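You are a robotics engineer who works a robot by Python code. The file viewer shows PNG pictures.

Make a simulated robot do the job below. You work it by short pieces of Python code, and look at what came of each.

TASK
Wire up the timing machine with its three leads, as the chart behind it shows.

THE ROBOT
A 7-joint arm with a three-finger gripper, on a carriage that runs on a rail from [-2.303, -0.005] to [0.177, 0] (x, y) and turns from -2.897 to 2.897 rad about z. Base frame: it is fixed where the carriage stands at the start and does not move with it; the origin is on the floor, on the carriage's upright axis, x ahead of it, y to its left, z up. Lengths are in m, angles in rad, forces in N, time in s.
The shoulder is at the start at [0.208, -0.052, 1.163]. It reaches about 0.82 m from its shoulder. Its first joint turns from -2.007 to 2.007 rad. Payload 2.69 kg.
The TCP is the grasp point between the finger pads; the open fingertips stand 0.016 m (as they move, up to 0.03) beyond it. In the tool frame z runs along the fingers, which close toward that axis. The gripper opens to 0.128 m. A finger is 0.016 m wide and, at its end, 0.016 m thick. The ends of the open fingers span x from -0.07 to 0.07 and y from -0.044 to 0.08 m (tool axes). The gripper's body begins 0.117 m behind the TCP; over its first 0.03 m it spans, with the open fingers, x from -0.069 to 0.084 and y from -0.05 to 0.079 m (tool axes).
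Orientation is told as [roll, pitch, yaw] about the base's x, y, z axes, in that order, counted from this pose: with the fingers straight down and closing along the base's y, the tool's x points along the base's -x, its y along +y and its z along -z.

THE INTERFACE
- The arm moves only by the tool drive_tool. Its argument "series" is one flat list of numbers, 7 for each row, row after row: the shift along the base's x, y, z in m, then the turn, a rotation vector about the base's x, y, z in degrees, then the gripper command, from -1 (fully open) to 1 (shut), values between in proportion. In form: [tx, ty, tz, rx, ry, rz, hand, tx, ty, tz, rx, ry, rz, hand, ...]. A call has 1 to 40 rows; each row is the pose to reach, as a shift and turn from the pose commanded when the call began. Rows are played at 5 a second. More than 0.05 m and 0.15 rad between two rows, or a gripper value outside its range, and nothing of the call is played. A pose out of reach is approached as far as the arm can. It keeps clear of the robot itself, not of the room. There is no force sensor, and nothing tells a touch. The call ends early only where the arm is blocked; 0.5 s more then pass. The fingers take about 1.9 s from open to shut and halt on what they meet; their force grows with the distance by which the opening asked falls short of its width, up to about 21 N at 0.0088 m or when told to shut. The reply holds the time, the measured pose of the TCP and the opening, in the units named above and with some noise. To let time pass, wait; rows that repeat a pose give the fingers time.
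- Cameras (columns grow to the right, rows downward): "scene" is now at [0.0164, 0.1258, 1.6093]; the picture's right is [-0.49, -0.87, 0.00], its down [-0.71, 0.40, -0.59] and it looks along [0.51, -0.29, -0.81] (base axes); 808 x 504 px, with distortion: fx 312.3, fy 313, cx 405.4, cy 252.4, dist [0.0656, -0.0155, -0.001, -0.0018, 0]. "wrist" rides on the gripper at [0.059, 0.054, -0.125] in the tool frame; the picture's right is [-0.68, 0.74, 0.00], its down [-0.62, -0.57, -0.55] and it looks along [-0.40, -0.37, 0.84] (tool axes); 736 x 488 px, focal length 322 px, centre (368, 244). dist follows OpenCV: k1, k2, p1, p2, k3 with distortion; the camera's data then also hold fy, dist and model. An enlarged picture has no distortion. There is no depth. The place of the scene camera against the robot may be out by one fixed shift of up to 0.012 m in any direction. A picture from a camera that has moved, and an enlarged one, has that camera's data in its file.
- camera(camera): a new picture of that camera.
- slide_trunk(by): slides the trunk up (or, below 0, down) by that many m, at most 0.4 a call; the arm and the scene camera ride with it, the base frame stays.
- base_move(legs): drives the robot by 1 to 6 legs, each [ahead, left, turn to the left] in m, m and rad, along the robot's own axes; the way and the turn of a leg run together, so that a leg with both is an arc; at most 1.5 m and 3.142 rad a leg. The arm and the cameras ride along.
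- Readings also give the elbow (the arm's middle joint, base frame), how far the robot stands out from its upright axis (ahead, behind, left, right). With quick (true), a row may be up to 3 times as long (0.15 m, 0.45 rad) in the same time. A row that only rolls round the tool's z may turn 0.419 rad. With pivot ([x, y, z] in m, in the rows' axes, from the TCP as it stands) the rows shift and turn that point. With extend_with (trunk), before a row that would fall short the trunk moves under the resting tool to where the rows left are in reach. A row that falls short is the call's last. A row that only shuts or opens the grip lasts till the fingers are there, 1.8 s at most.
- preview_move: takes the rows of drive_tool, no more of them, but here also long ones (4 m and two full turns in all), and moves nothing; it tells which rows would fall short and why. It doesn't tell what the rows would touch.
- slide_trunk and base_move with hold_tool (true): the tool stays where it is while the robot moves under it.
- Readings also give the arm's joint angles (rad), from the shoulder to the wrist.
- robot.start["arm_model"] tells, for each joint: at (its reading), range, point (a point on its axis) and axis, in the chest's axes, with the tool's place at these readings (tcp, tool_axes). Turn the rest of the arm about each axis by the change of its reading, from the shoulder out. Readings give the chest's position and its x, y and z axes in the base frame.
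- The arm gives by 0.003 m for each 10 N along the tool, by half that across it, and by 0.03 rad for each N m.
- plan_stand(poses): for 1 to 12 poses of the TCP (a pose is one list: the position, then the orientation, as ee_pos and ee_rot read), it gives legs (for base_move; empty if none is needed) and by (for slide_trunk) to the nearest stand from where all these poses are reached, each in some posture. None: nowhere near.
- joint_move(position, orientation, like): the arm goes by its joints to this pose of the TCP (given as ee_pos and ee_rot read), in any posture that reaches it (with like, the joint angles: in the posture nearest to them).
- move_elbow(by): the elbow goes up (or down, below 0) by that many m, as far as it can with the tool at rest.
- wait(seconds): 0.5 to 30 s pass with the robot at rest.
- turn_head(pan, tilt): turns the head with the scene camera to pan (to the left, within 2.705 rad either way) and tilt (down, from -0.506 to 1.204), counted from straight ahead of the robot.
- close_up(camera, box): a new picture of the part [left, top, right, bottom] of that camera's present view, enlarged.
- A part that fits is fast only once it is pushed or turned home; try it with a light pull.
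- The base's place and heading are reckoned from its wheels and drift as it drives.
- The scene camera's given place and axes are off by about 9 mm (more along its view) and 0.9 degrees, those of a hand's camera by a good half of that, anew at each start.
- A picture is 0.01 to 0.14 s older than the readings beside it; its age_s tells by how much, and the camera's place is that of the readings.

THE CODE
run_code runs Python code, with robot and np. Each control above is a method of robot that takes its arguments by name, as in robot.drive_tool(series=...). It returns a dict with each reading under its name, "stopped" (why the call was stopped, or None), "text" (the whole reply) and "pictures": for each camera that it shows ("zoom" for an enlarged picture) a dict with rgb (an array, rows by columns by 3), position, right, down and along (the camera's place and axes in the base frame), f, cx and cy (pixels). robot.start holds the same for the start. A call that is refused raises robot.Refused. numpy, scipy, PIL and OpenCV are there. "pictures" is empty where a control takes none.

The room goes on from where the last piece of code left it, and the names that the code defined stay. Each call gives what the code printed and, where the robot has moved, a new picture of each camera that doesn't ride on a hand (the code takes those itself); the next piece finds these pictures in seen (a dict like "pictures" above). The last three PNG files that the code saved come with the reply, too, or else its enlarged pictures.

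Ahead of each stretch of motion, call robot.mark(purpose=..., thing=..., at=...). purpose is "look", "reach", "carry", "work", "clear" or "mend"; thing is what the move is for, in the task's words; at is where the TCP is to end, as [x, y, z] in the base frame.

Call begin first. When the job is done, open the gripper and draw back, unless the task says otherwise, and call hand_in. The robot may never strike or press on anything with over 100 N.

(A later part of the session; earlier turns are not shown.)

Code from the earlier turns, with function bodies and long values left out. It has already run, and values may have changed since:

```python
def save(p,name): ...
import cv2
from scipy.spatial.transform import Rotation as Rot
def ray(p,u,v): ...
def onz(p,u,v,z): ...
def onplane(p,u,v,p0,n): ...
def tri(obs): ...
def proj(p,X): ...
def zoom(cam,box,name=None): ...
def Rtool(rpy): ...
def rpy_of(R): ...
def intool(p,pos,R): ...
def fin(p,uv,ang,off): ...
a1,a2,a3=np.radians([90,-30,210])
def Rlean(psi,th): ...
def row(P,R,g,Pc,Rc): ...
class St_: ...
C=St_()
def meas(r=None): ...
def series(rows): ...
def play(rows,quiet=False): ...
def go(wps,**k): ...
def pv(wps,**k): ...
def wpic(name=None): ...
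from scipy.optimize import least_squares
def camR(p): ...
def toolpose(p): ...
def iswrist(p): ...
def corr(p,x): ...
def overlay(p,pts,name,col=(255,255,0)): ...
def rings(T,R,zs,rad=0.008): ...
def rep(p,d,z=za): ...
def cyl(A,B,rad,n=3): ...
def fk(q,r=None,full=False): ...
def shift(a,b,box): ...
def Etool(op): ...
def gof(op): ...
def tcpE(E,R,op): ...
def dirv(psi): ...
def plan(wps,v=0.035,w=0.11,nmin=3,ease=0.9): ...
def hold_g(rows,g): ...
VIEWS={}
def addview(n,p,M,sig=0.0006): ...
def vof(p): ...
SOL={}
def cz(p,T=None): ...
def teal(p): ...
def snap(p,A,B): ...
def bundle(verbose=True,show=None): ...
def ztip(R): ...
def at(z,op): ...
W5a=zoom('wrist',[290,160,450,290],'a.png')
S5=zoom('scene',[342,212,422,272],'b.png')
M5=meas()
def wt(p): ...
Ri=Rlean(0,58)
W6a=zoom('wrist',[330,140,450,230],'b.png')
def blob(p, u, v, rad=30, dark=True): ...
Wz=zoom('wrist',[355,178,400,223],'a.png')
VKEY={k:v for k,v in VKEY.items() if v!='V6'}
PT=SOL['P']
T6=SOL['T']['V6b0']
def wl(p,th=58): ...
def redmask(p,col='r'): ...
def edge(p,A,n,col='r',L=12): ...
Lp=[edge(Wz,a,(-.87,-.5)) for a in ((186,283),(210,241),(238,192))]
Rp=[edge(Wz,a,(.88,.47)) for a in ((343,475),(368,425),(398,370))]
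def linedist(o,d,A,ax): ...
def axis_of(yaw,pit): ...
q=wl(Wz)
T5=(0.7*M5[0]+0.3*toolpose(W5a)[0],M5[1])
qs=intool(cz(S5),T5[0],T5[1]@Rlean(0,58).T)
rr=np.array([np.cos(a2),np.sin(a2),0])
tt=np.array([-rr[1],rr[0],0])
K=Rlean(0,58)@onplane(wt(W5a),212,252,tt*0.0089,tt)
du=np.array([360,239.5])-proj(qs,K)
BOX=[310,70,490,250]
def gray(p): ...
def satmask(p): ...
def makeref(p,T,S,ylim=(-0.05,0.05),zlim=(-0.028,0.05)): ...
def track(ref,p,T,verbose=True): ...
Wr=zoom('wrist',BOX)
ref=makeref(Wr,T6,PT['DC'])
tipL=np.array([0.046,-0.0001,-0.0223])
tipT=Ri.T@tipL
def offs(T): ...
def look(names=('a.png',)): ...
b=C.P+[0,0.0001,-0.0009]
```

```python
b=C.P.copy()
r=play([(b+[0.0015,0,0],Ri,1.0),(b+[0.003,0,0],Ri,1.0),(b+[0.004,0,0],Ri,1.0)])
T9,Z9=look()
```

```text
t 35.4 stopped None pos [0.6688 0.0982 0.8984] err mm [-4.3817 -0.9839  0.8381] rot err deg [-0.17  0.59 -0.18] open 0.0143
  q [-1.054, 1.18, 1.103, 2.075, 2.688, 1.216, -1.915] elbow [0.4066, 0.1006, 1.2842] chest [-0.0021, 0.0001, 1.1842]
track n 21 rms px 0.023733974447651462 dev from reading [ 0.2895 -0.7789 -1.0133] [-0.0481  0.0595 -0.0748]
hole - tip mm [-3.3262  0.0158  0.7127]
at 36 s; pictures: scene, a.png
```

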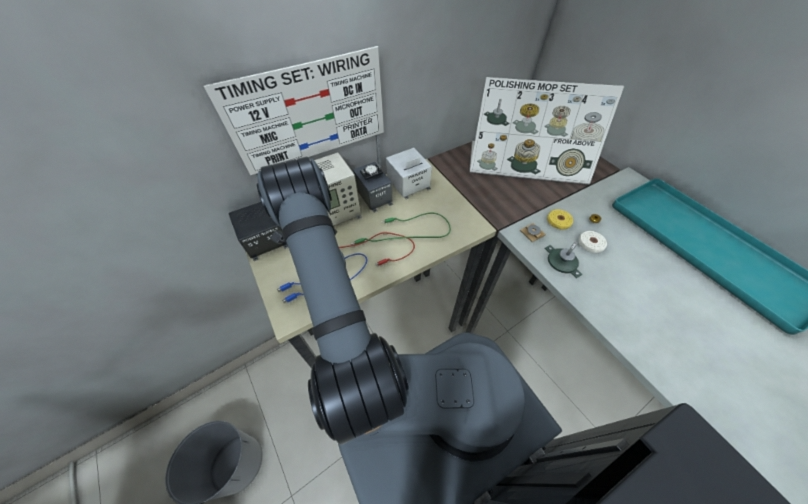

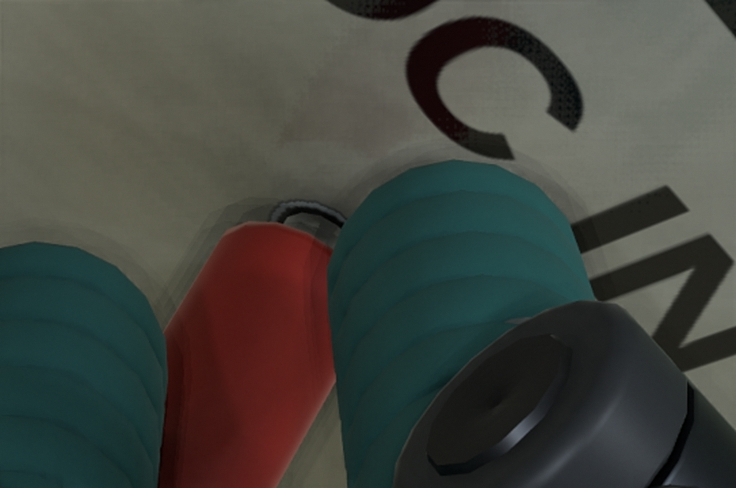

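```python
b=C.P.copy()
r=play([(b+[0.002,0,0.0005],Ri,1.0),(b+[0.0045,0,0.0006],Ri,1.0),(b+[0.006,0,0.0006],Ri,1.0)])
T10,Z10=look()
```

```text
t 38.7 stopped None pos [0.6733 0.0978 0.8975] err mm [-5.8817 -1.3839 -0.6619] rot err deg [-0.17  0.88 -0.36] open 0.0143
  q [-1.044, 1.162, 1.101, 2.061, 2.704, 1.192, -1.904] elbow [0.4094, 0.103, 1.2823] chest [-0.0021, -0.0, 1.1842]
track n 17 rms px 0.06505537343528545 dev from reading [ 0.4871 -0.2625 -0.0571] [-0.0728  0.0419 -0.0023]
hole - tip mm [-7.9155 -0.0111  0.8707]
at 39 s; pictures: scene, a.png
```

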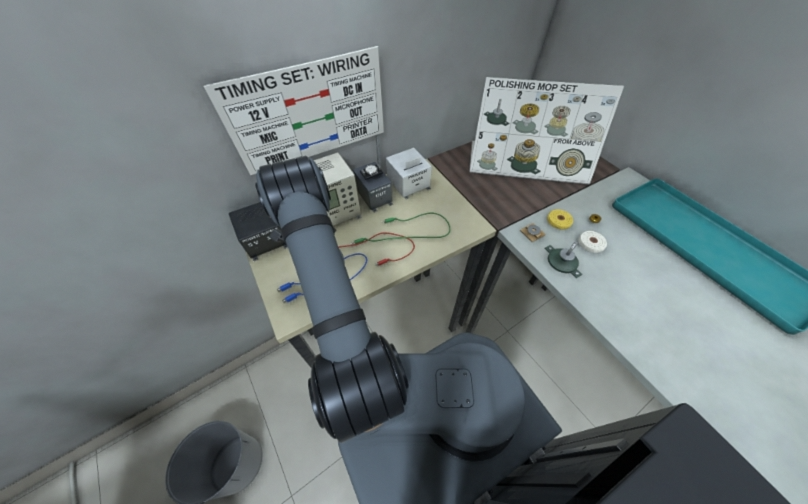

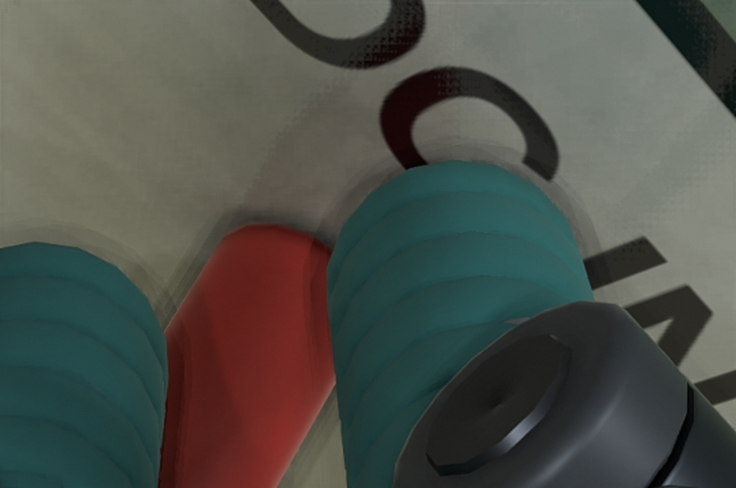

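```python
def front_x(p,pts,A,ax,rad):
    # how far along the axis the front rim lies: largest t at which each rim ray still grazes the cylinder
    out=[]
    for u,v in pts:
        o,d=ray(p,u,v);w=o-A;wp=w-ax*(w@ax);dp=d-ax*(d@ax);a_,b_,c_=dp@dp,2*wp@dp,wp@wp-rad**2
        t=(-b_-np.sqrt(max(b_*b_-4*a_*c_,0)))/(2*a_);out.append((o+d*t)[0])
    return np.array(out)
print('front in L',front_x(wl(Wz),[(290,156),(330,159),(360,170)],np.array([0.017,0,-0.02245]),axis_of(0,0),0.0058))
b=C.P.copy()
r=play([(b+[0.0015,0,0.0005],Ri,1.0),(b+[0.003,0,0.0007],Ri,1.0),(b+[0.0035,0,0.0007],Ri,1.0)])
T11,Z11=look();print('panel in L',(Ri@T11[1].T@(ref['S']-T11[0])))
```

```text
front in L [0.0382 0.0383 0.0382]
t 41.9 stopped None pos [0.6735 0.0977 0.8976] err mm [-9.1817 -1.4839 -1.2619] rot err deg [-0.28  1.05 -0.19] open 0.0143
  q [-1.04, 1.159, 1.101, 2.058, 2.704, 1.187, -1.902] elbow [0.4094, 0.103, 1.2823] chest [-0.0022, 0.0006, 1.1854]
track n 17 rms px 0.03821916853817697 dev from reading [ 0.4995 -0.2401 -0.1727] [ 0.0277  0.0053 -0.148 ]
hole - tip mm [-8.0734  0.0514  0.9943]
panel in L [ 0.0379 -0.0001 -0.0215]
at 42 s; pictures: scene, a.png
```

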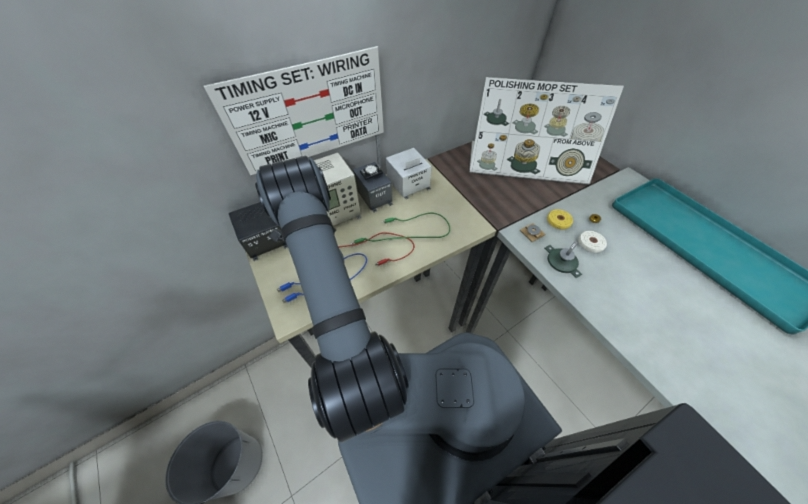

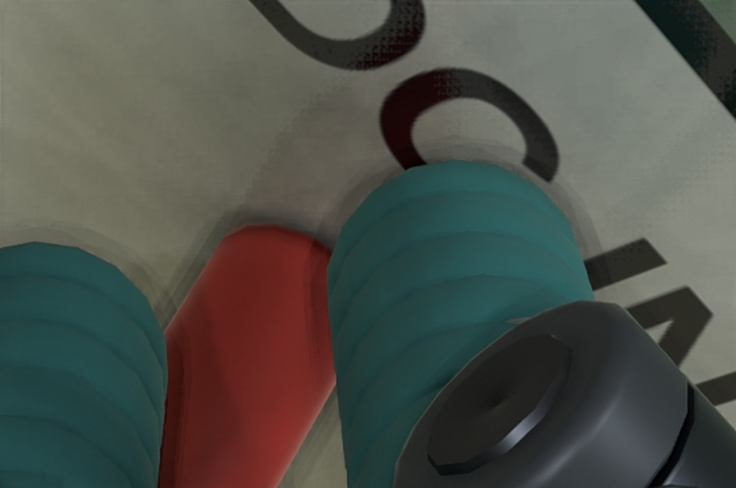

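```python
b=C.P.copy()
robot.mark(purpose='work',thing='light pull on red plug in DC IN',at=[0.672,0.098,0.8977])
r=play([(b+[-0.005,0,-0.0005],Ri,1.0),(b+[-0.0095,0,-0.001],Ri,1.0),(b+[-0.0112,0,-0.001],Ri,1.0)])
T12,Z12=look();print('panel in L',(Ri@T12[1].T@(ref['S']-T12[0])))
S12=zoom('scene',[340,195,460,285],'b.png')
```

```text
t 43.3 stopped None pos [0.6731 0.0978 0.8974] err mm [ 1.6183 -1.3839 -0.4619] rot err deg [-0.17  0.02 -0.3 ] open 0.0143
  q [-1.054, 1.176, 1.11, 2.068, 2.69, 1.23, -1.92] elbow [0.4079, 0.1043, 1.2818] chest [0.0003, 0.0006, 1.1844]
track n 17 rms px 0.06067093475090246 dev from reading [ 0.4362 -0.2857 -0.0549] [-0.0483  0.0298 -0.0655]
hole - tip mm [-8.0097  0.0064  0.2718]
panel in L [ 0.038  -0.0001 -0.022 ]
at 44 s; pictures: scene, a.png, b.png
```

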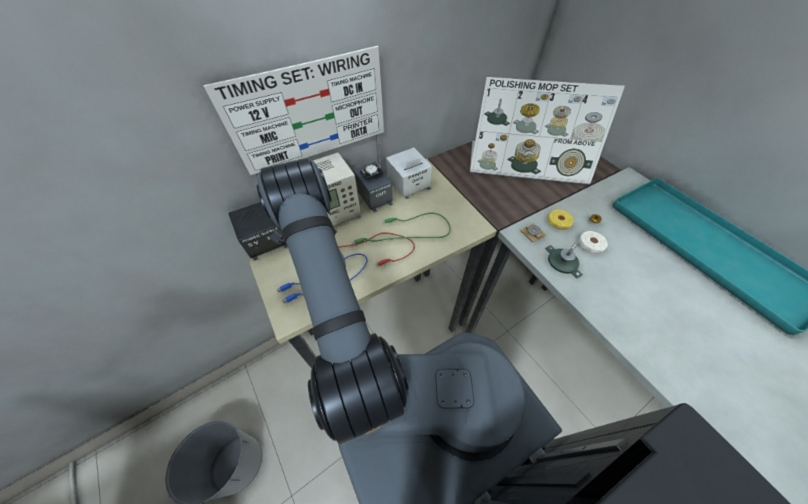

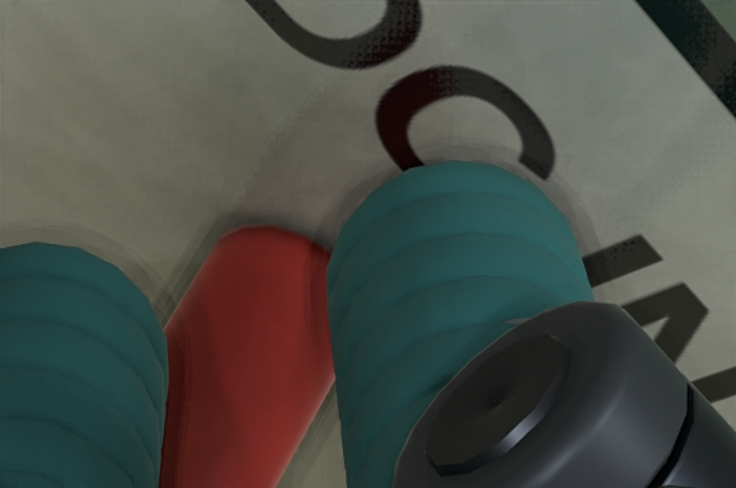

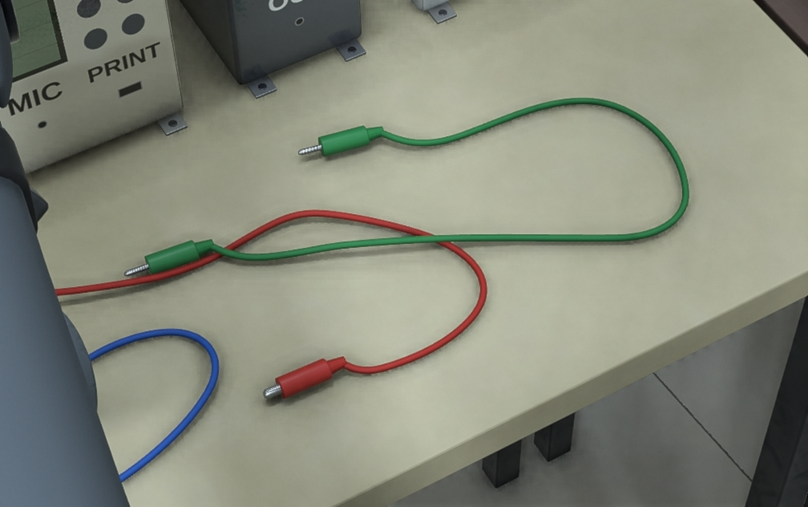

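```python
ZT=0.8397
def czs(p,dz=None):
    q=cz(p);q['position']=q['position']+[0,0,(C.last['chest position'][2]-1.1827) if dz is None else dz];return q
def plugpose(q,tip,boot,z):
    A=onz(q,*tip,z);B=onz(q,*boot,z);psi=np.degrees(np.arctan2(*(A-B)[[1,0]]));print('tip',A,'boot',B,'len',np.linalg.norm(A-B),'psi',psi);return A,B,psi
A,B,psi=plugpose(czs(S12,0.0013),(265,395),(345,362),0.8457)
plugpose(czs(S12,0.0013),(125,274),(213,245),0.8457);plugpose(czs(S12,0.0013),(299,153),(383,131),0.8457)
Rr=Rlean(psi,58);E=(A+B)/2-0.0045*dirv(psi);E[2]=ZT+0.0135
Pg=tcpE(E,Rr,0.026);print(Pg)
robot.mark(purpose='clear',thing='red plug in DC IN',at=[0.645,0.098,0.93])
b=C.P.copy()
r=play([(b,Ri,gof(0.020)),(b+[-0.003,0,0.003],Ri,gof(0.020)),(b+[-0.010,0,0.014],Ri,gof(0.026)),(b+[-0.022,0,0.028],Ri,gof(0.026))])
Wc=zoom('wrist',[300,90,480,270],'a.png')
robot.mark(purpose='reach',thing='red lead, second plug',at=[float(x) for x in Pg])
g=gof(0.026)
rows=pv([([0.575,0.02,0.935],Rlean(psi*0.5,58),g),(Pg+[0,0,0.025],Rr,g),(Pg,Rr,g,0.015)],w=0.12)
r=play(rows);M=meas()
Wg=zoom('wrist',[290,160,450,290],'b.png');Sg=zoom('scene',[350,232,406,276],'c.png')
```

```text
tip [ 0.5051 -0.044   0.8457] boot [ 0.5027 -0.0901  0.8457] len 0.04614085213098384 psi 86.9997127850707
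tip [ 0.6144 -0.0134  0.8457] boot [ 0.6086 -0.064   0.8457] len 0.05093978171520218 psi 83.49235016691476
tip [ 0.6449 -0.1366  0.8457] boot [ 0.6356 -0.1868  0.8457] len 0.051122514778216964 psi 79.50549659156164
[ 0.5027 -0.0902  0.8773]
t 45.9 stopped None pos [0.6485 0.0977 0.9285] err mm [-0.9817 -1.4839  2.6381] rot err deg [-0.34 -0.1  -0.18] open 0.0256
  q [-1.093, 1.237, 0.967, 2.213, 2.665, 1.237, -1.925] elbow [0.3844, 0.1026, 1.308] chest [-0.0017, 0.001, 1.1758]
17 every row is in reach
t 49.5 stopped None pos [ 0.503  -0.092   0.8761] err mm [ 0.3055 -1.7763 -1.1684] rot err deg [ 0.15 -0.07  0.02] open 0.0256
  q [0.115, 0.731, 1.285, 1.426, 0.182, 1.6, -1.744] elbow [0.406, -0.2344, 1.2222] chest [-0.0018, 0.0008, 1.1758]
at 50 s; pictures: scene, a.png, b.png, c.png
```

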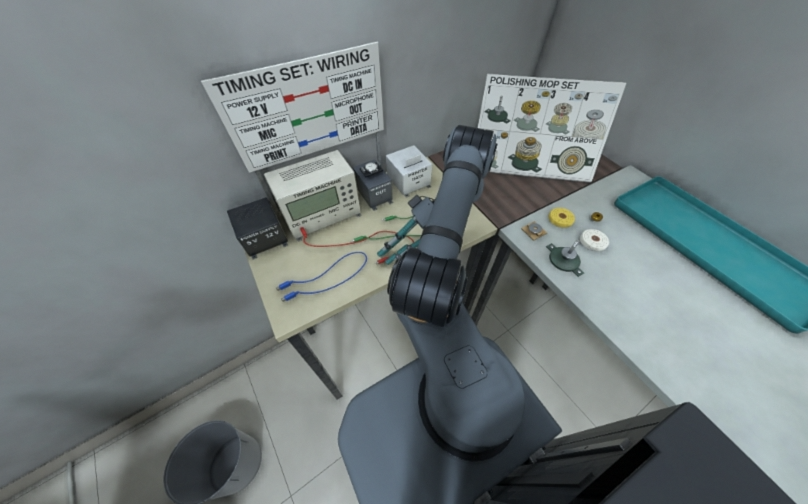

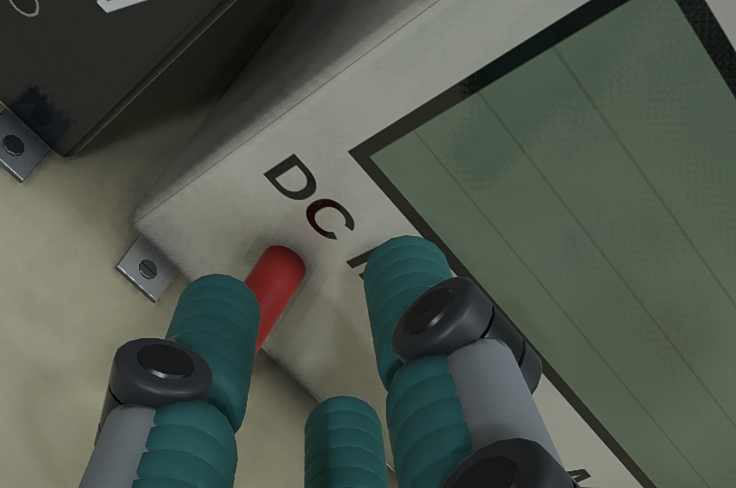

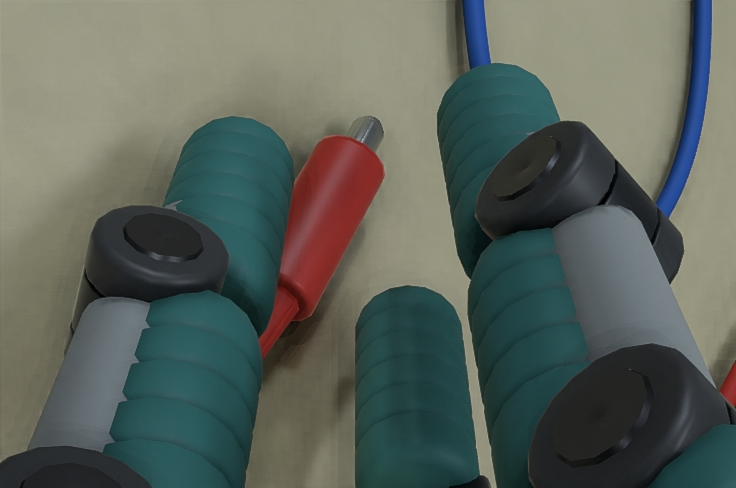

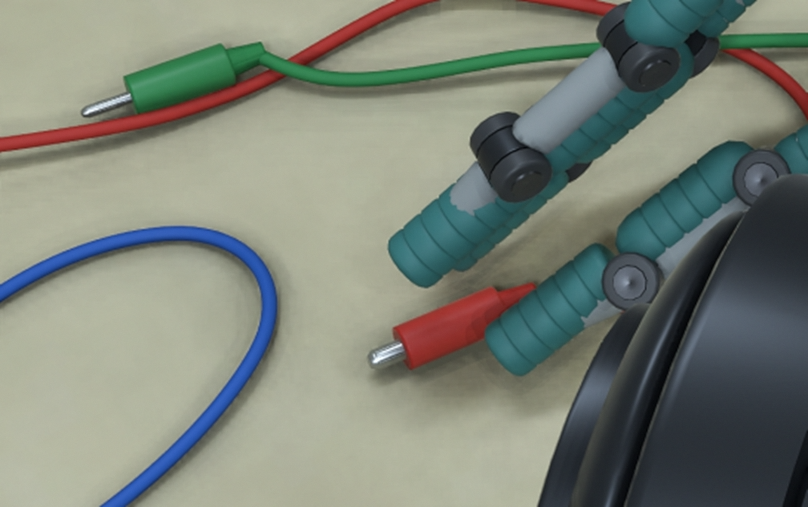

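```python
def relscene(S,W,discS,discW,M,th=58):
    qs=intool(czs(S),M[0],M[1]@Rlean(0,th).T)
    rr=np.array([np.cos(a2),np.sin(a2),0]);tt=np.array([-rr[1],rr[0],0])
    K=Rlean(0,th)@onplane(wt(W),*discW,tt*0.009,tt);o,d=ray(qs,*discS);w=K-o;sh=w-d*(w@d);print('scene shift mm',sh*1e3)
    qs['position']=qs['position']+sh;return qs
qs=relscene(Sg,Wg,(631,281),(164,236),M)
tp,e=tri([(wl(Wg),370,128),(qs,374,358)]);print(tp,e,'table-based z',0.8457-M[0][2])
print('wrist on plane',onz(wl(Wg),370,128,tp[2]),onz(wl(Wg),284,301,tp[2]),'scene rear',onz(qs,535,290,tp[2]))
def grasp_rows(dL,R,th,op0,op1,opc,zextra=0.0):
    # dL: shift of the TCP (level frame) to the final grip pose; tips kept off the table while they close
    Rz=R@Rlean(0,th).T;Pf=C.P+Rz@dL
    def at(op,up): return Pf+R@(Etool(opc)-Etool(op))+[0,0,up]
    om=(op0+op1)/2
    return [(at(op0,0.0045),R,gof(op0)),(at(om,0.0018),R,gof(om)),(at(op1,-0.0003),R,gof(op1)),(at(op1,-0.0008),R,gof(op1)),(Pf+[0,0,-0.0004],R,gof(op1-0.006)),(Pf+[0,0,-0.0004],R,1.0)]
dL=tp-np.array([0.0462,0,-0.0223]);print(dL)
rows=grasp_rows(dL,Rr,58,0.026,0.019,0.0143);print([x[0] for x in rows],C.P)
```

```text
scene shift mm [ 0.3349  1.1492 -0.8327]
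[ 0.0471  0.     -0.0315] [0.0001, 0.0001] table-based z -0.030399999999999983
wrist on plane [ 0.047   0.0002 -0.0315] [ 0.0117 -0.0017 -0.0315] scene rear [ 0.0015 -0.0007 -0.0315]
[ 0.0009  0.     -0.0092]
[array([ 0.5027, -0.0888,  0.8757]), array([ 0.5027, -0.089 ,  0.8721]), array([ 0.5027, -0.0892,  0.869 ]), array([ 0.5027, -0.0892,  0.8685]), array([ 0.5027, -0.0894,  0.8677]), array([ 0.5027, -0.0894,  0.8677])] [ 0.5027 -0.0902  0.8773]
at 50 s; pictures: none, as the robot has not moved
```

```python
dL[2]=-0.0086
r=play(grasp_rows(dL,Rr,58,0.026,0.019,0.0143))
Wh=zoom('wrist',[290,160,450,290],'a.png');Sh=zoom('scene',[350,232,406,276],'b.png');Mh=meas()
assert 0.0125<r['opening']<0.0165
tgt=PT['12V']+[-0.018,0,0]-Ri@tipT
robot.mark(purpose='carry',thing='red lead, second plug to 12 V',at=[float(x) for x in tgt])
rows=pv([(C.P+[0,0.003,0.015],Rr,1.0,0.012),([0.515,0.03,0.915],Rlean(68,58),1.0),([0.575,0.165,0.912],Rlean(26,58),1.0),(tgt,Ri,1.0,0.025)],w=0.12)
r=play(rows);M=meas()
W=wpic('c.png')
```

```text
t 55.9 stopped None pos [ 0.5014 -0.0899  0.8679] err mm [-1.2908 -0.5355 -0.3684] rot err deg [ 0.33 -0.02 -0.09] open 0.0146
  q [0.119, 0.73, 1.314, 1.412, 0.19, 1.59, -1.747] elbow [0.406, -0.2325, 1.2115] chest [-0.0021, 0.0008, 1.1758]
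17 would fall short: row 17 (row 17: joint 5 at its end (1 is at the shoulder); short by 0.005 m and 0.017 rad; another posture of the arm reaches the last pose; with extend_with the robot looks for a place from which the rows are in reach)
t 60.3 stopped None pos [0.6437 0.1759 0.8978] err mm [-3.7784 -2.2264  0.4277] rot err deg [-0.06  0.07  1.13] open 0.0146
  q [-1.155, 1.058, 1.07, 2.154, 2.859, 1.288, -1.925] elbow [0.3902, 0.1669, 1.2831] chest [-0.0018, 0.001, 1.1758]
at 61 s; pictures: scene, a.png, b.png, c.png
```

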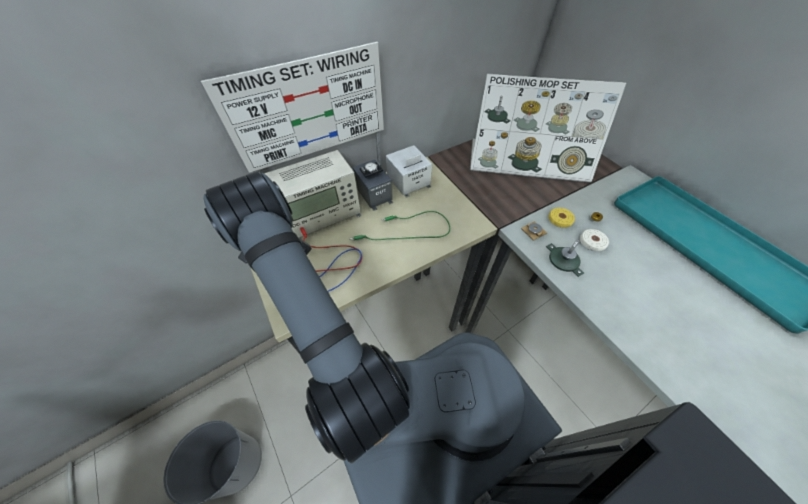

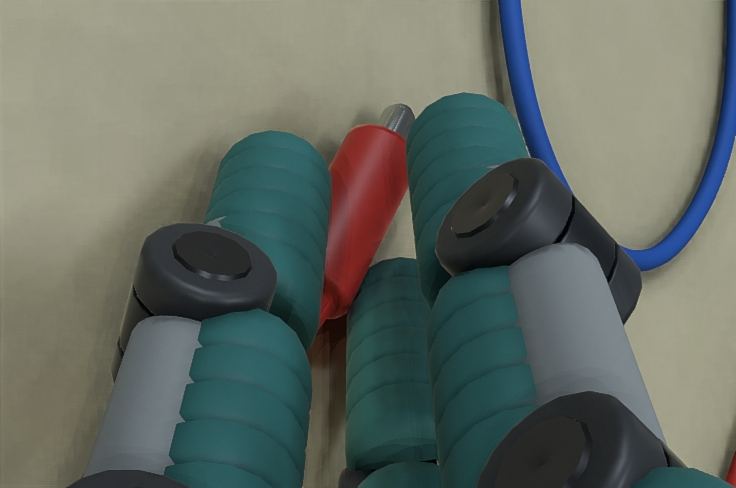

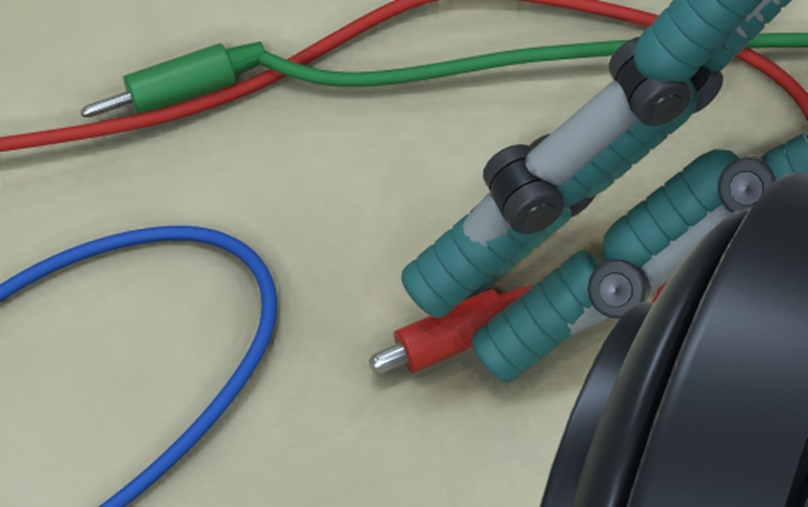

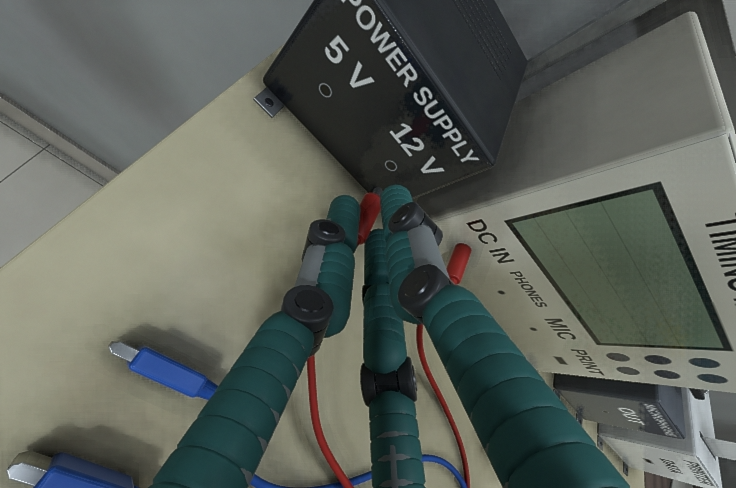

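```python
print(C.last['text'])
def ik(P,R,q1,q0,dz=0):
    def f(x):
        p,r_=fk([q1,*x]);return np.r_[p+[0,0,dz]-P,0.3*Rot.from_matrix(r_@R.T).as_rotvec()]
    so=least_squares(f,q0[1:]);return np.r_[q1,so.x],np.linalg.norm(so.fun)
qn=C.last['joint angles']
for dz in (0,0.05,-0.05):
  for q1 in (-0.9,-1.05,-1.155,-1.3,-1.45,-1.6,-1.8):
    q,e=ik(tgt+[0.03,0,0],Ri,q1,qn,dz);print(dz,q.round(2),round(e,4),'elbow',fk(q,full=True)[3].round(3)+[0,0,dz])
```

```text
time: 60.3
ee_pos: [0.6437, 0.1759, 0.8978]
ee_rot: [1.011, -0.001, -1.551]
opening: 0.0146
joint angles: [-1.155, 1.058, 1.07, 2.154, 2.859, 1.288, -1.925]
elbow: [0.3902, 0.1669, 1.2831]
out of reach, approached as far as the arm can: row 17 (row 17: joint 5 at its end (1 is at the shoulder); short by 0.004 m and 0.017 rad)
joints allow a turn about the tool's z of: [4.887, -1.047]
trunk travel left (down, up): [-0.792, 0.198]
robot x, y, heading: [0.0002, -0.0004, 0.002]
stands out: [0.68, 2.514, 0.258, 0.218]
chest position: [-0.0018, 0.001, 1.1758]
chest axes: [[1.0, 0.0, 0.0], [0.0, 1.0, -0.0001], [0.0, 0.0001, 1.0]]
head pan, tilt: [-0.511, 0.942]
0 [-0.9   0.71  1.08  2.13  2.97  1.27 -1.91] 0.0 elbow [0.421 0.174 1.281]
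0 [-1.05  0.92  1.09  2.05  2.95  1.18 -1.9 ] 0.0 elbow [0.404 0.173 1.279]
0 [-1.16  1.05  1.09  1.99  2.95  1.12 -1.88] 0.0 elbow [0.391 0.173 1.276]
0 [-1.3   1.22  1.11  1.89  2.95  1.02 -1.86] 0.0 elbow [0.372 0.173 1.271]
0 [-1.45  1.39  1.14  1.77  2.97  0.91 -1.83] 0.0 elbow [0.352 0.173 1.264]
0 [-1.6   1.55  1.17  1.64  3.    0.79 -1.8 ] 0.0 elbow [0.332 0.172 1.255]
0 [-1.8   1.74  1.23  1.45  3.07  0.64 -1.78] 0.0 elbow [0.305 0.17  1.238]
0.05 [-0.9   0.71  1.26  2.01  2.94  1.34 -1.92] 0.0 elbow [0.435 0.177 1.281]
0.05 [-1.05  0.92  1.26  1.94  2.92  1.25 -1.91] 0.0 elbow [0.418 0.175 1.28 ]
0.05 [-1.16  1.05  1.27  1.87  2.92  1.19 -1.9 ] 0.0 elbow [0.404 0.174 1.279]
0.05 [-1.3   1.22  1.28  1.77  2.93  1.08 -1.87] 0.0 elbow [0.385 0.174 1.275]
0.05 [-1.45  1.39  1.3   1.66  2.95  0.97 -1.84] 0.0 elbow [0.363 0.174 1.268]
0.05 [-1.6   1.55  1.33  1.52  2.99  0.85 -1.81] 0.0 elbow [0.341 0.173 1.259]
0.05 [-1.8   1.74  1.39  1.32  3.06  0.68 -1.79] 0.0 elbow [0.311 0.171 1.243]
-0.05 [-0.9   0.71  0.9   2.21  3.02  1.15 -1.89] 0.0 elbow [0.398 0.17  1.277]
-0.05 [-1.05  0.92  0.91  2.13  3.    1.07 -1.88] 0.0 elbow [0.382 0.17  1.274]
-0.05 [-1.16  1.05  0.92  2.07  2.99  1.01 -1.86] 0.0 elbow [0.371 0.171 1.271]
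-0.05 [-1.3   1.22  0.95  1.96  2.99  0.91 -1.84] 0.0 elbow [0.353 0.171 1.265]
-0.05 [-1.45  1.39  0.98  1.85  3.01  0.81 -1.81] 0.0 elbow [0.335 0.172 1.257]
-0.05 [-1.6   1.55  1.02  1.72  3.04  0.71 -1.79] 0.0 elbow [0.316 0.172 1.246]
-0.05 [-1.8   1.74  1.08  1.53  3.1   0.56 -1.78] 0.0 elbow [0.292 0.169 1.229]
at 61 s; pictures: none, as the robot has not moved
```

```python
for ro in (-25,-18,-12,-6,6,12,20):
    R_=Rot.from_euler('x',ro,degrees=True).as_matrix()@Ri
    for q1 in (-1.05,-1.2):
        q,e=ik(PT['12V']+[0.012,0,0]-R_@tipT,R_,q1,qn);print(ro,q.round(2),round(e,4),'elbow',fk(q,full=True)[3].round(3))
Wr=zoom('wrist',BOX,'a.png');Wz=zoom('wrist',[355,178,400,223],'b.png');Wb=zoom('wrist',[0,320,240,488],'c.png')
```

```text
-25 [-1.05  0.69  1.15  1.94  3.44  1.21 -2.44] 0.0 elbow [0.396 0.234 1.261]
-25 [-1.2   0.89  1.17  1.85  3.44  1.14 -2.46] 0.0 elbow [0.38  0.231 1.257]
-18 [-1.05  0.75  1.12  1.98  3.32  1.18 -2.28] 0.0 elbow [0.398 0.218 1.269]
-18 [-1.2   0.95  1.13  1.9   3.32  1.11 -2.29] 0.0 elbow [0.382 0.216 1.265]
-12 [-1.05  0.8   1.1   2.01  3.2   1.18 -2.15] 0.0 elbow [0.4   0.204 1.274]
-12 [-1.2   1.    1.12  1.93  3.2   1.09 -2.15] 0.0 elbow [0.383 0.202 1.27 ]
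-6 [-1.05  0.86  1.09  2.04  3.08  1.18 -2.02] 0.0 elbow [0.402 0.189 1.277]
-6 [-1.2   1.05  1.1   1.95  3.08  1.08 -2.01] 0.0 elbow [0.384 0.188 1.274]
6 [-1.05  0.97  1.09  2.06  2.82  1.2  -1.78] 0.0 elbow [0.406 0.158 1.278]
6 [-1.2   1.16  1.1   1.96  2.82  1.1  -1.74] 0.0 elbow [0.387 0.158 1.274]
12 [-1.05  1.03  1.1   2.06  2.69  1.22 -1.66] 0.0 elbow [0.408 0.142 1.276]
12 [-1.2   1.21  1.11  1.96  2.69  1.12 -1.62] 0.0 elbow [0.388 0.143 1.272]
20 [-1.05  1.11  1.12  2.04  2.53  1.26 -1.52] 0.0 elbow [0.41  0.121 1.269]
20 [-1.2   1.28  1.13  1.94  2.52  1.15 -1.46] 0.0 elbow [0.389 0.124 1.266]
at 63 s; pictures: a.png, b.png, c.png
```

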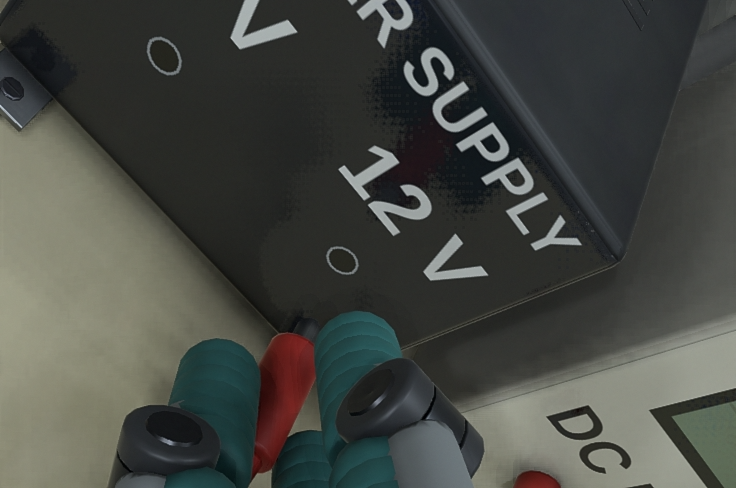

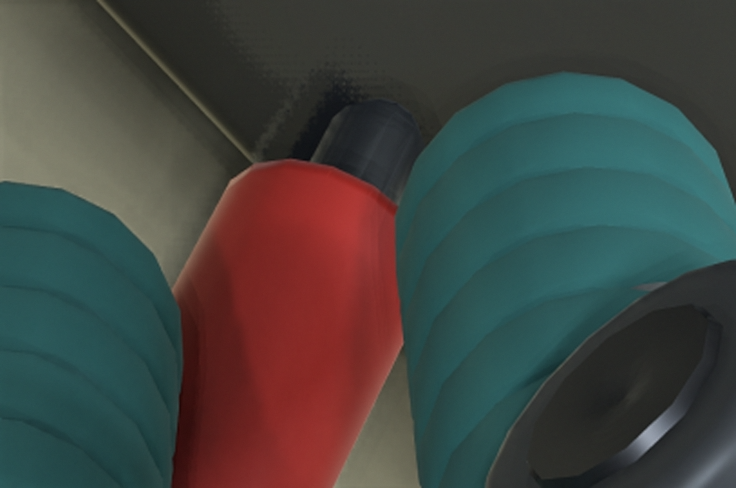

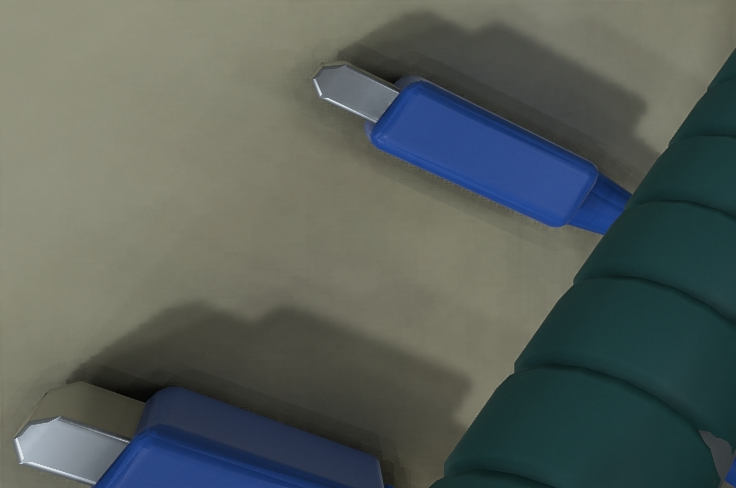

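```python
Wn=zoom('wrist',[290,160,450,290],'a.png');print(shift(Wh,Wn,(345,118,400,150)))
qs=relscene(Sh,Wh,(617,288),(211,252),Mh)
print(tri([(wl(Wh),398,116),(qs,376,362)]))
Lp=[edge(Wz,a,(-.87,-.5)) for a in ((180,278),(200,240),(222,198))];Rp=[edge(Wz,a,(.88,.47)) for a in ((340,475),(365,420),(395,360))]
def fitaxis(q,Lp,Rp,tipuv,x0=0.017,yaws=(-2,0,2),y0=0):
  for yaw in yaws:
    def f(x):
        A=np.array([x0,y0,x[0]]);ax=axis_of(np.radians(yaw),x[1]);return [1e3*(linedist(*ray(q,*e),A,ax)-x[2]) for e in Lp+Rp]
    so=least_squares(f,[-0.022,0,0.0055],x_scale=0.001);A=np.array([x0,y0,so.x[0]]);ax=axis_of(np.radians(yaw),so.x[1])
    o,d=ray(q,*tipuv);t=np.linalg.lstsq(np.c_[ax,-d],o-A,rcond=None)[0]
    print('yaw',yaw,'z',round(so.x[0],4),'pitch',round(np.degrees(so.x[1]),1),'rad',round(so.x[2],5),'tip',A+ax*t[0],'miss',round(np.linalg.norm(A+ax*t[0]-o-d*t[1]),4))
fitaxis(wl(Wz),Lp,Rp,(377,127),yaws=(0,1,2))
def pnp(obs,M,sp=0.0015,sr=0.003):
    def mk(x): return (M[0]+x[:3],Rot.from_rotvec(x[3:]).as_matrix()@M[1])
    def f(x): return np.r_[np.concatenate([(proj(cz(p,mk(x)),PT[n])-[u,v])/p['f']/0.0007 for n,p,u,v in obs]),x[:3]/sp,x[3:]/sr]
    so=least_squares(f,np.zeros(6),x_scale=0.001,loss='soft_l1');print('pnp dev',so.x[:3]*1e3,np.degrees(so.x[3:]),'res',so.fun[:-6].round(1));return mk(so.x)
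Wq=zoom('wrist',[470,270,650,440],'b.png')
print(blob(Wr,342,260,25),blob(Wr,164,56,28))
```

```text
(336, 188, 0.734)
scene shift mm [ 0.7519  1.4691 -1.1613]
(array([ 0.0456,  0.0005, -0.0232]), [0.0002, 0.0002])
yaw 0 z -0.0222 pitch -3.5 rad 0.00585 tip [ 0.0473  0.     -0.024 ] miss 0.0005
yaw 1 z -0.0221 pitch -1.5 rad 0.00583 tip [ 0.0463  0.0005 -0.0229] miss 0.0005
yaw 2 z -0.0221 pitch 0.5 rad 0.0058 tip [ 0.0453  0.001  -0.0219] miss 0.0005
(np.float64(341.9), np.float64(260.1), 447) (np.float64(163.7), np.float64(55.6), 655)
at 66 s; pictures: a.png, b.png
```

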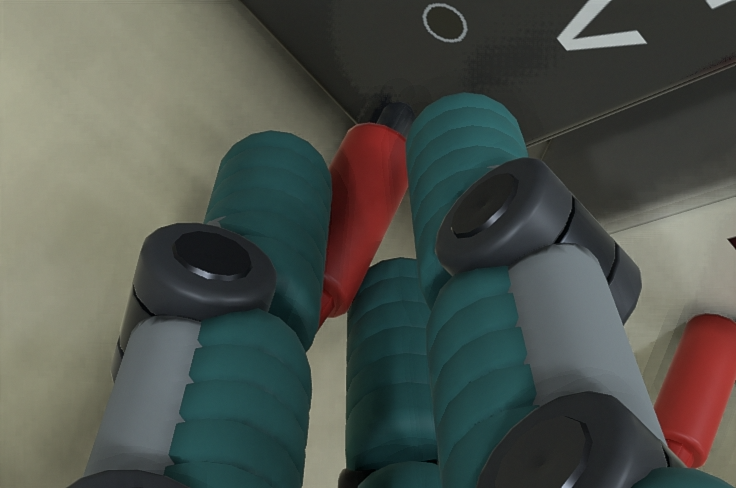

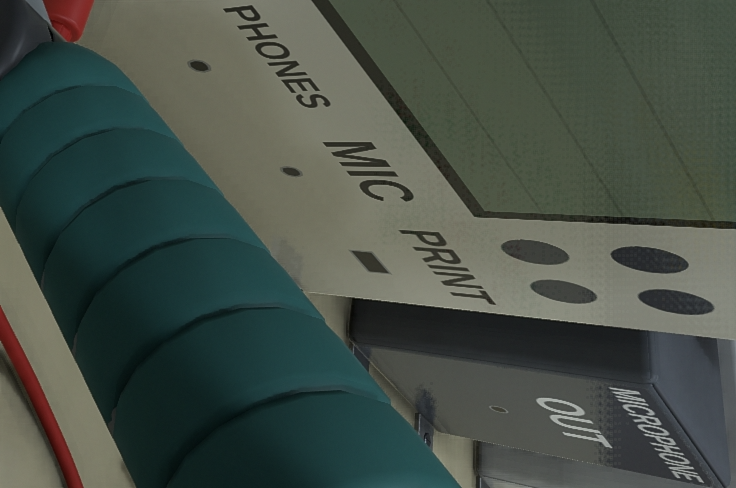

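```python
T=pnp([('12V',Wr,341.9,260.1),('5V',Wr,163.7,55.6),('psL',Wr,12,89),('PH',Wq,199,66),('MIC',Wq,291,171.5),('PRINT',Wq,370,262),('OUT',Wq,498.5,409.5)],M)
S=onplane(cz(Wr,T),341.9,260.1,PT['12V'],[1,0,0]);print(S)
ref=makeref(Wr,T,S,ylim=(-0.025,0.07),zlim=(-0.02,0.04));print(len(ref['X']))
tipL=np.array([0.0459,0.0006,-0.0227]);tipT=Ri.T@tipL;print(offs(T))
R2=Rot.from_euler('x',11,degrees=True).as_matrix()@Ri
tg=S+[-0.004,0,0]-R2@tipT+[0,0.001,0]
rows=pv([(tg,R2,1.0)],v=0.008,w=0.06)
r=play(rows)
T,Z=look()
```

```text
pnp dev [ 1.1025 -1.1728  0.0262] [ 0.0255 -0.0648  0.0836] res [-0.  -0.5 -0.8  2.   0.4 -0.7  0.3 -0.2  0.4  0.5  0.5 -0.2 -1.  -0. ]
[0.7115 0.178  0.875 ]
23
[ 0.0208  0.0017 -0.0001]
6 every row is in reach
t 69.9 stopped None pos [0.6577 0.1718 0.899 ] err mm [-3.8784 -2.2448  1.8164] rot err deg [-0.05 -0.27  0.91] open 0.0146
  q [-1.075, 1.072, 1.084, 2.138, 2.651, 1.304, -1.723] elbow [0.4053, 0.1416, 1.2785] chest [-0.0019, 0.0008, 1.1758]
track n 22 rms px 0.03952663414628432 dev from reading [ 1.5717 -0.9351 -1.233 ] [-0.1043  0.0061 -0.0413]
hole - tip mm [ 6.2867  1.5439 -0.776 ]
at 70 s; pictures: scene, a.png
```

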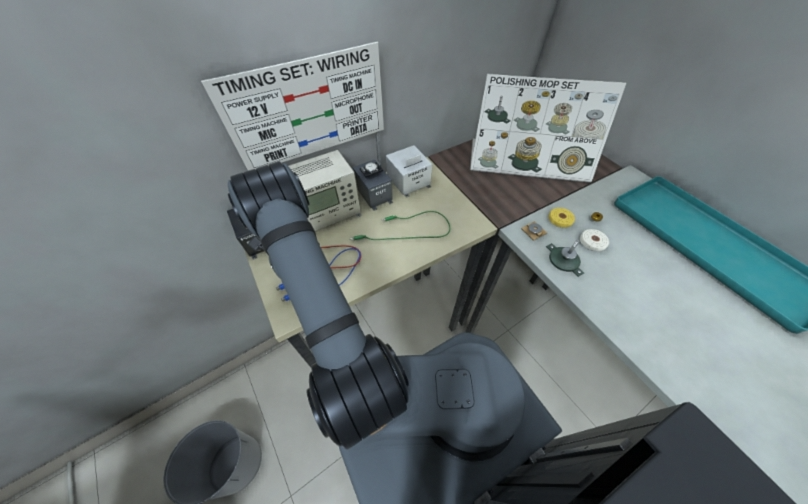

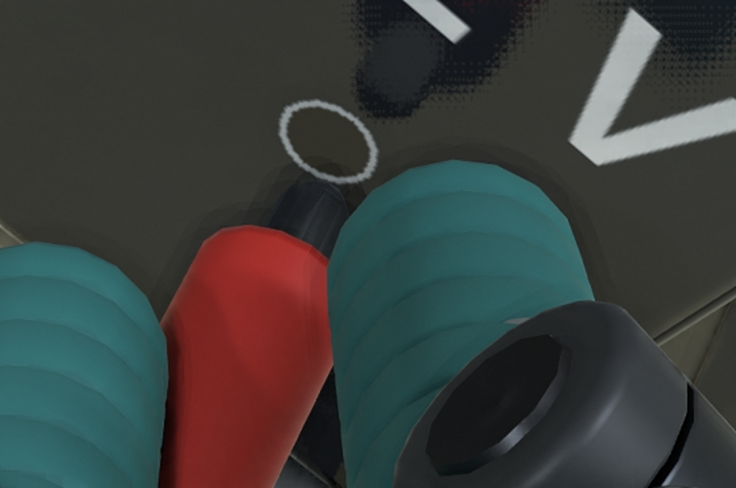

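```python
C.P=C.P+[-0.0035,-0.0015,0.0005];C.R=Rot.from_euler('z',1.05,degrees=True).as_matrix()@C.R
def tipmove(d,rv=(0,0,0)):
    R=Rot.from_rotvec(np.radians(rv)).as_matrix()@C.R
    return C.P+C.R@tipT+np.array(d)-R@tipT,R
P_,R_=tipmove(offs(T)-[0.0015,0,0],(0,0,-1.8))
r=go([(P_,R_,1.0)],v=0.004)
T,Z=look()
```

```text
t 73.5 stopped None pos [0.6632 0.1742 0.8978] err mm [ 0.4932 -1.3303  0.8924] rot err deg [-0.17 -0.09 -0.14] open 0.0146
  q [-1.082, 1.044, 1.087, 2.119, 2.723, 1.283, -1.709] elbow [0.4036, 0.1476, 1.2781] chest [-0.0018, 0.0008, 1.1758]
track n 20 rms px 0.03939710307165001 dev from reading [-0.2615  0.6538 -0.4519] [ 0.0026 -0.0331 -0.0031]
hole - tip mm [ 2.52   -1.0275 -0.2537]
at 74 s; pictures: scene, a.png
```

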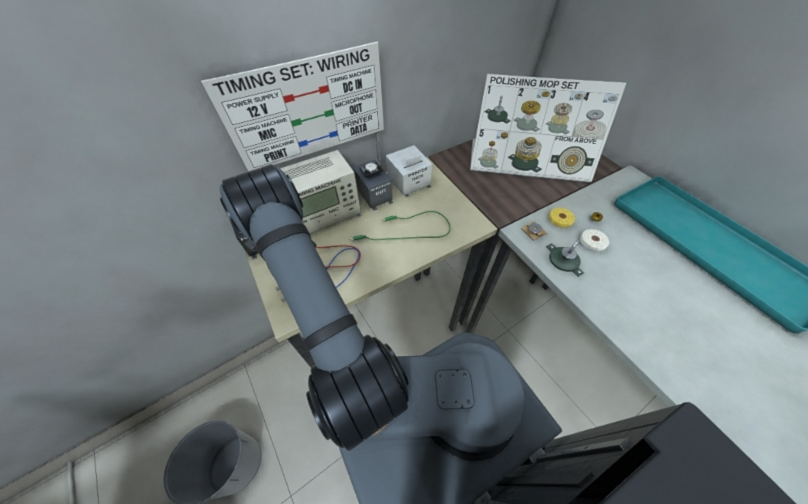

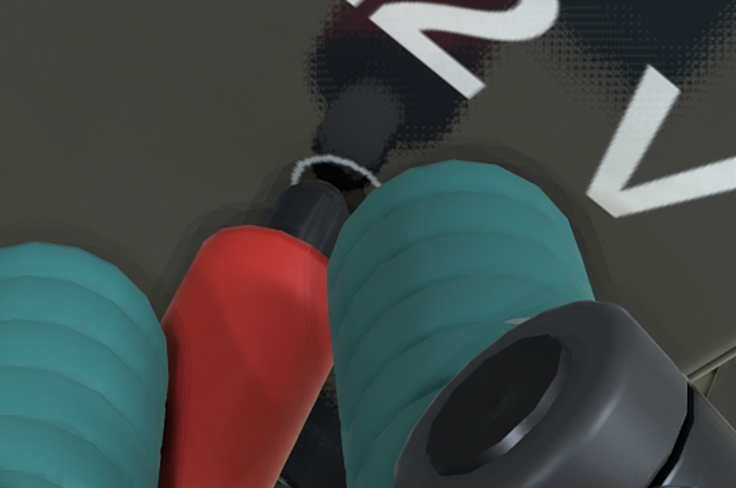

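```python
robot.mark(purpose='work',thing='press red plug into 12 V',at=[0.6735,0.174,0.8975])
b=C.P+[0,-0.0009,-0.0002];R_=C.R
r=play([(b+[0.0005,0,0],R_,1.0),(b+[0.002,0,0],R_,1.0),(b+[0.0045,0,0],R_,1.0),(b+[0.007,0,0],R_,1.0),(b+[0.008,0,0],R_,1.0)])
T,Z=look()
```

```text
t 75.2 stopped None pos [0.6664 0.1734 0.8959] err mm [-4.3068 -1.2303 -0.8076] rot err deg [-0.05  0.24  0.1 ] open 0.0146
  q [-1.066, 1.026, 1.084, 2.103, 2.731, 1.251, -1.696] elbow [0.4061, 0.1489, 1.2756] chest [-0.0003, 0.0003, 1.1744]
track n 19 rms px 0.047356019789617676 dev from reading [0.8818 0.1671 0.6648] [-0.0675 -0.0066 -0.0958]
hole - tip mm [-1.6722  0.1246  0.8166]
at 76 s; pictures: scene, a.png
```

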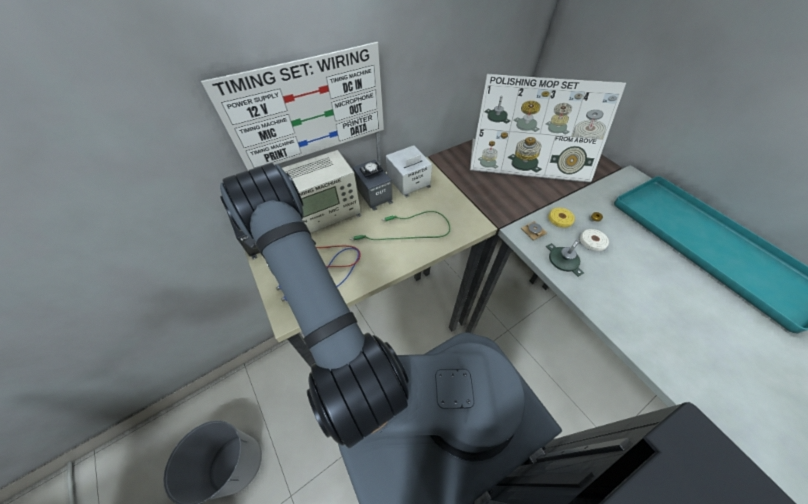

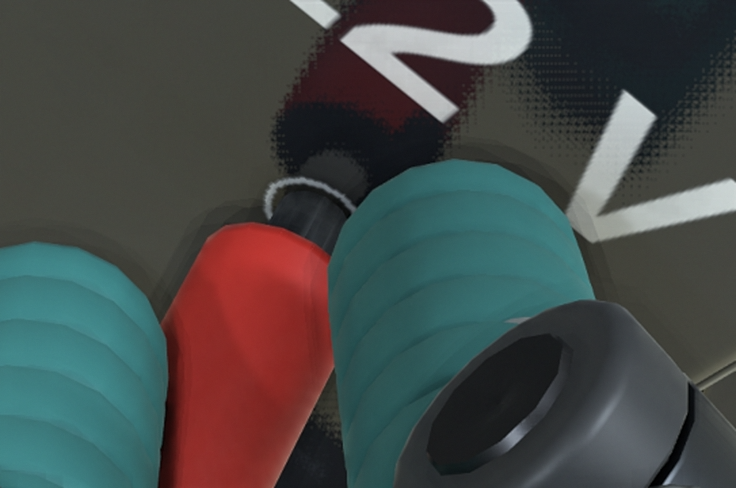

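```python
b=C.P.copy()
r=play([(b+[0.002,0,0.0007],R_,1.0),(b+[0.005,0,0.001],R_,1.0),(b+[0.008,0,0.0012],R_,1.0),(b+[0.0098,0,0.0012],R_,1.0),(b+[0.0105,0,0.0012],R_,1.0)])
T,Z=look();print('panel in L',(Ri@T[1].T@(ref['S']-T[0])))
print('front in L',front_x(wl(Wz),[(275,160),(312,162),(350,176)],np.array([0.017,0,-0.0221]),axis_of(np.radians(1.2),np.radians(-1)),0.0058))
```

```text
t 78.9 stopped None pos [0.673  0.1755 0.8981] err mm [-8.2068  0.8697  0.1924] rot err deg [-0.22  0.64  0.29] open 0.0146
  q [-1.045, 1.002, 1.079, 2.079, 2.745, 1.204, -1.679] elbow [0.407, 0.1494, 1.2796] chest [-0.0019, -0.0008, 1.1751]
track n 16 rms px 0.03069457769677797 dev from reading [ 1.3626 -1.1733 -0.0617] [-0.0096 -0.0436 -0.1154]
hole - tip mm [-8.599  -0.7283 -0.3616]
panel in L [ 0.0373 -0.0003 -0.023 ]
front in L [0.0375 0.0375 0.0374]
at 79 s; pictures: scene, a.png
```

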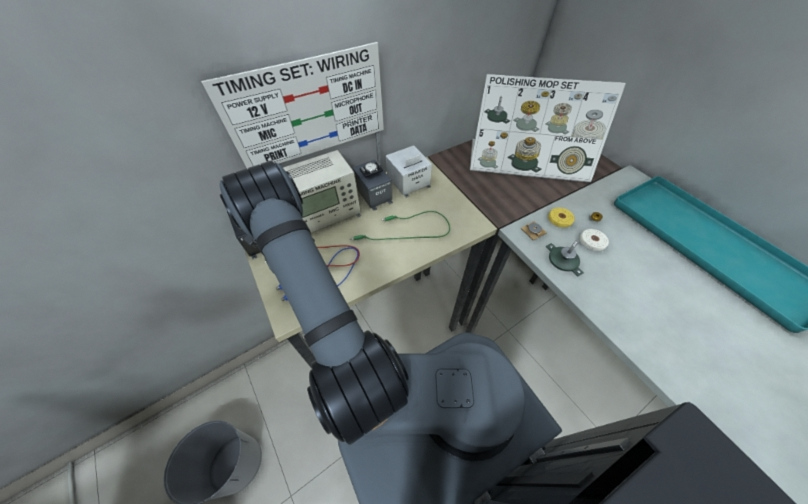

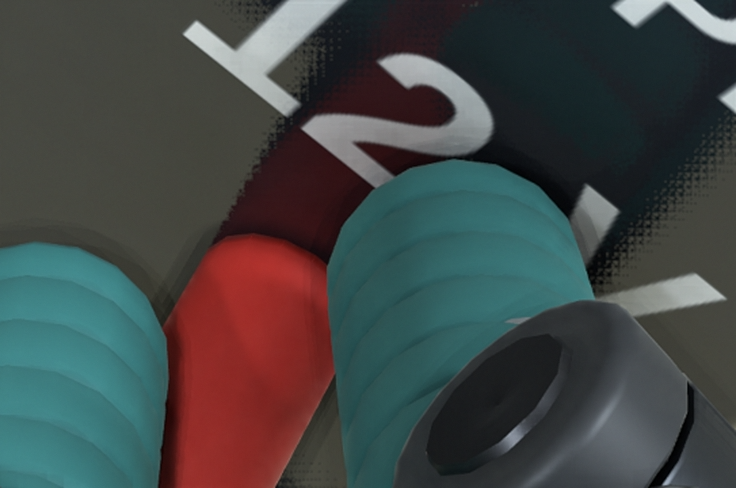

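```python
def gapcheck(Z,T,pts,rad,col='r'):
    q=cz(Z,T);pts=[edge(Z,a,(0.3,-1),col,8) for a in pts]
    print('gap mm',(ref['S'][0]-front_x(q,pts,ref['S'],np.array([1.,0,0]),rad))*1e3)
gapcheck(Z,T,[(250,234),(280,238),(310,251)],0.0058)
b=C.P.copy()
robot.mark(purpose='work',thing='light pull on red plug in 12 V',at=[0.672,0.175,0.8975])
r=play([(b+[-0.004,0,-0.0003],R_,1.0),(b+[-0.008,0,-0.0008],R_,1.0),(b+[-0.0098,0,-0.0008],R_,1.0)])
T,Z=look();print('panel in L',(Ri@T[1].T@(ref['S']-T[0])));gapcheck(Z,T,[(250,232),(280,236),(310,249)],0.0058)
Sg=zoom('scene',[335,195,455,275],'b.png')
```

```text
gap mm [-0.3892 -0.4923 -0.452 ]
t 80.3 stopped None pos [0.6727 0.1755 0.8976] err mm [1.2932 0.8697 0.4924] rot err deg [-0.06 -0.04  0.04] open 0.0146
  q [-1.058, 1.016, 1.087, 2.087, 2.731, 1.246, -1.693] elbow [0.4105, 0.1519, 1.2791] chest [0.0004, 0.0001, 1.1746]
track n 17 rms px 0.03615926726567409 dev from reading [ 1.2996 -1.1686  0.0191] [-0.0268 -0.1667 -0.0899]
hole - tip mm [-8.5644 -0.6154 -0.5945]
panel in L [ 0.0373 -0.0002 -0.0231]
gap mm [-0.2685 -0.4007 -0.3444]
at 81 s; pictures: scene, a.png, b.png
```

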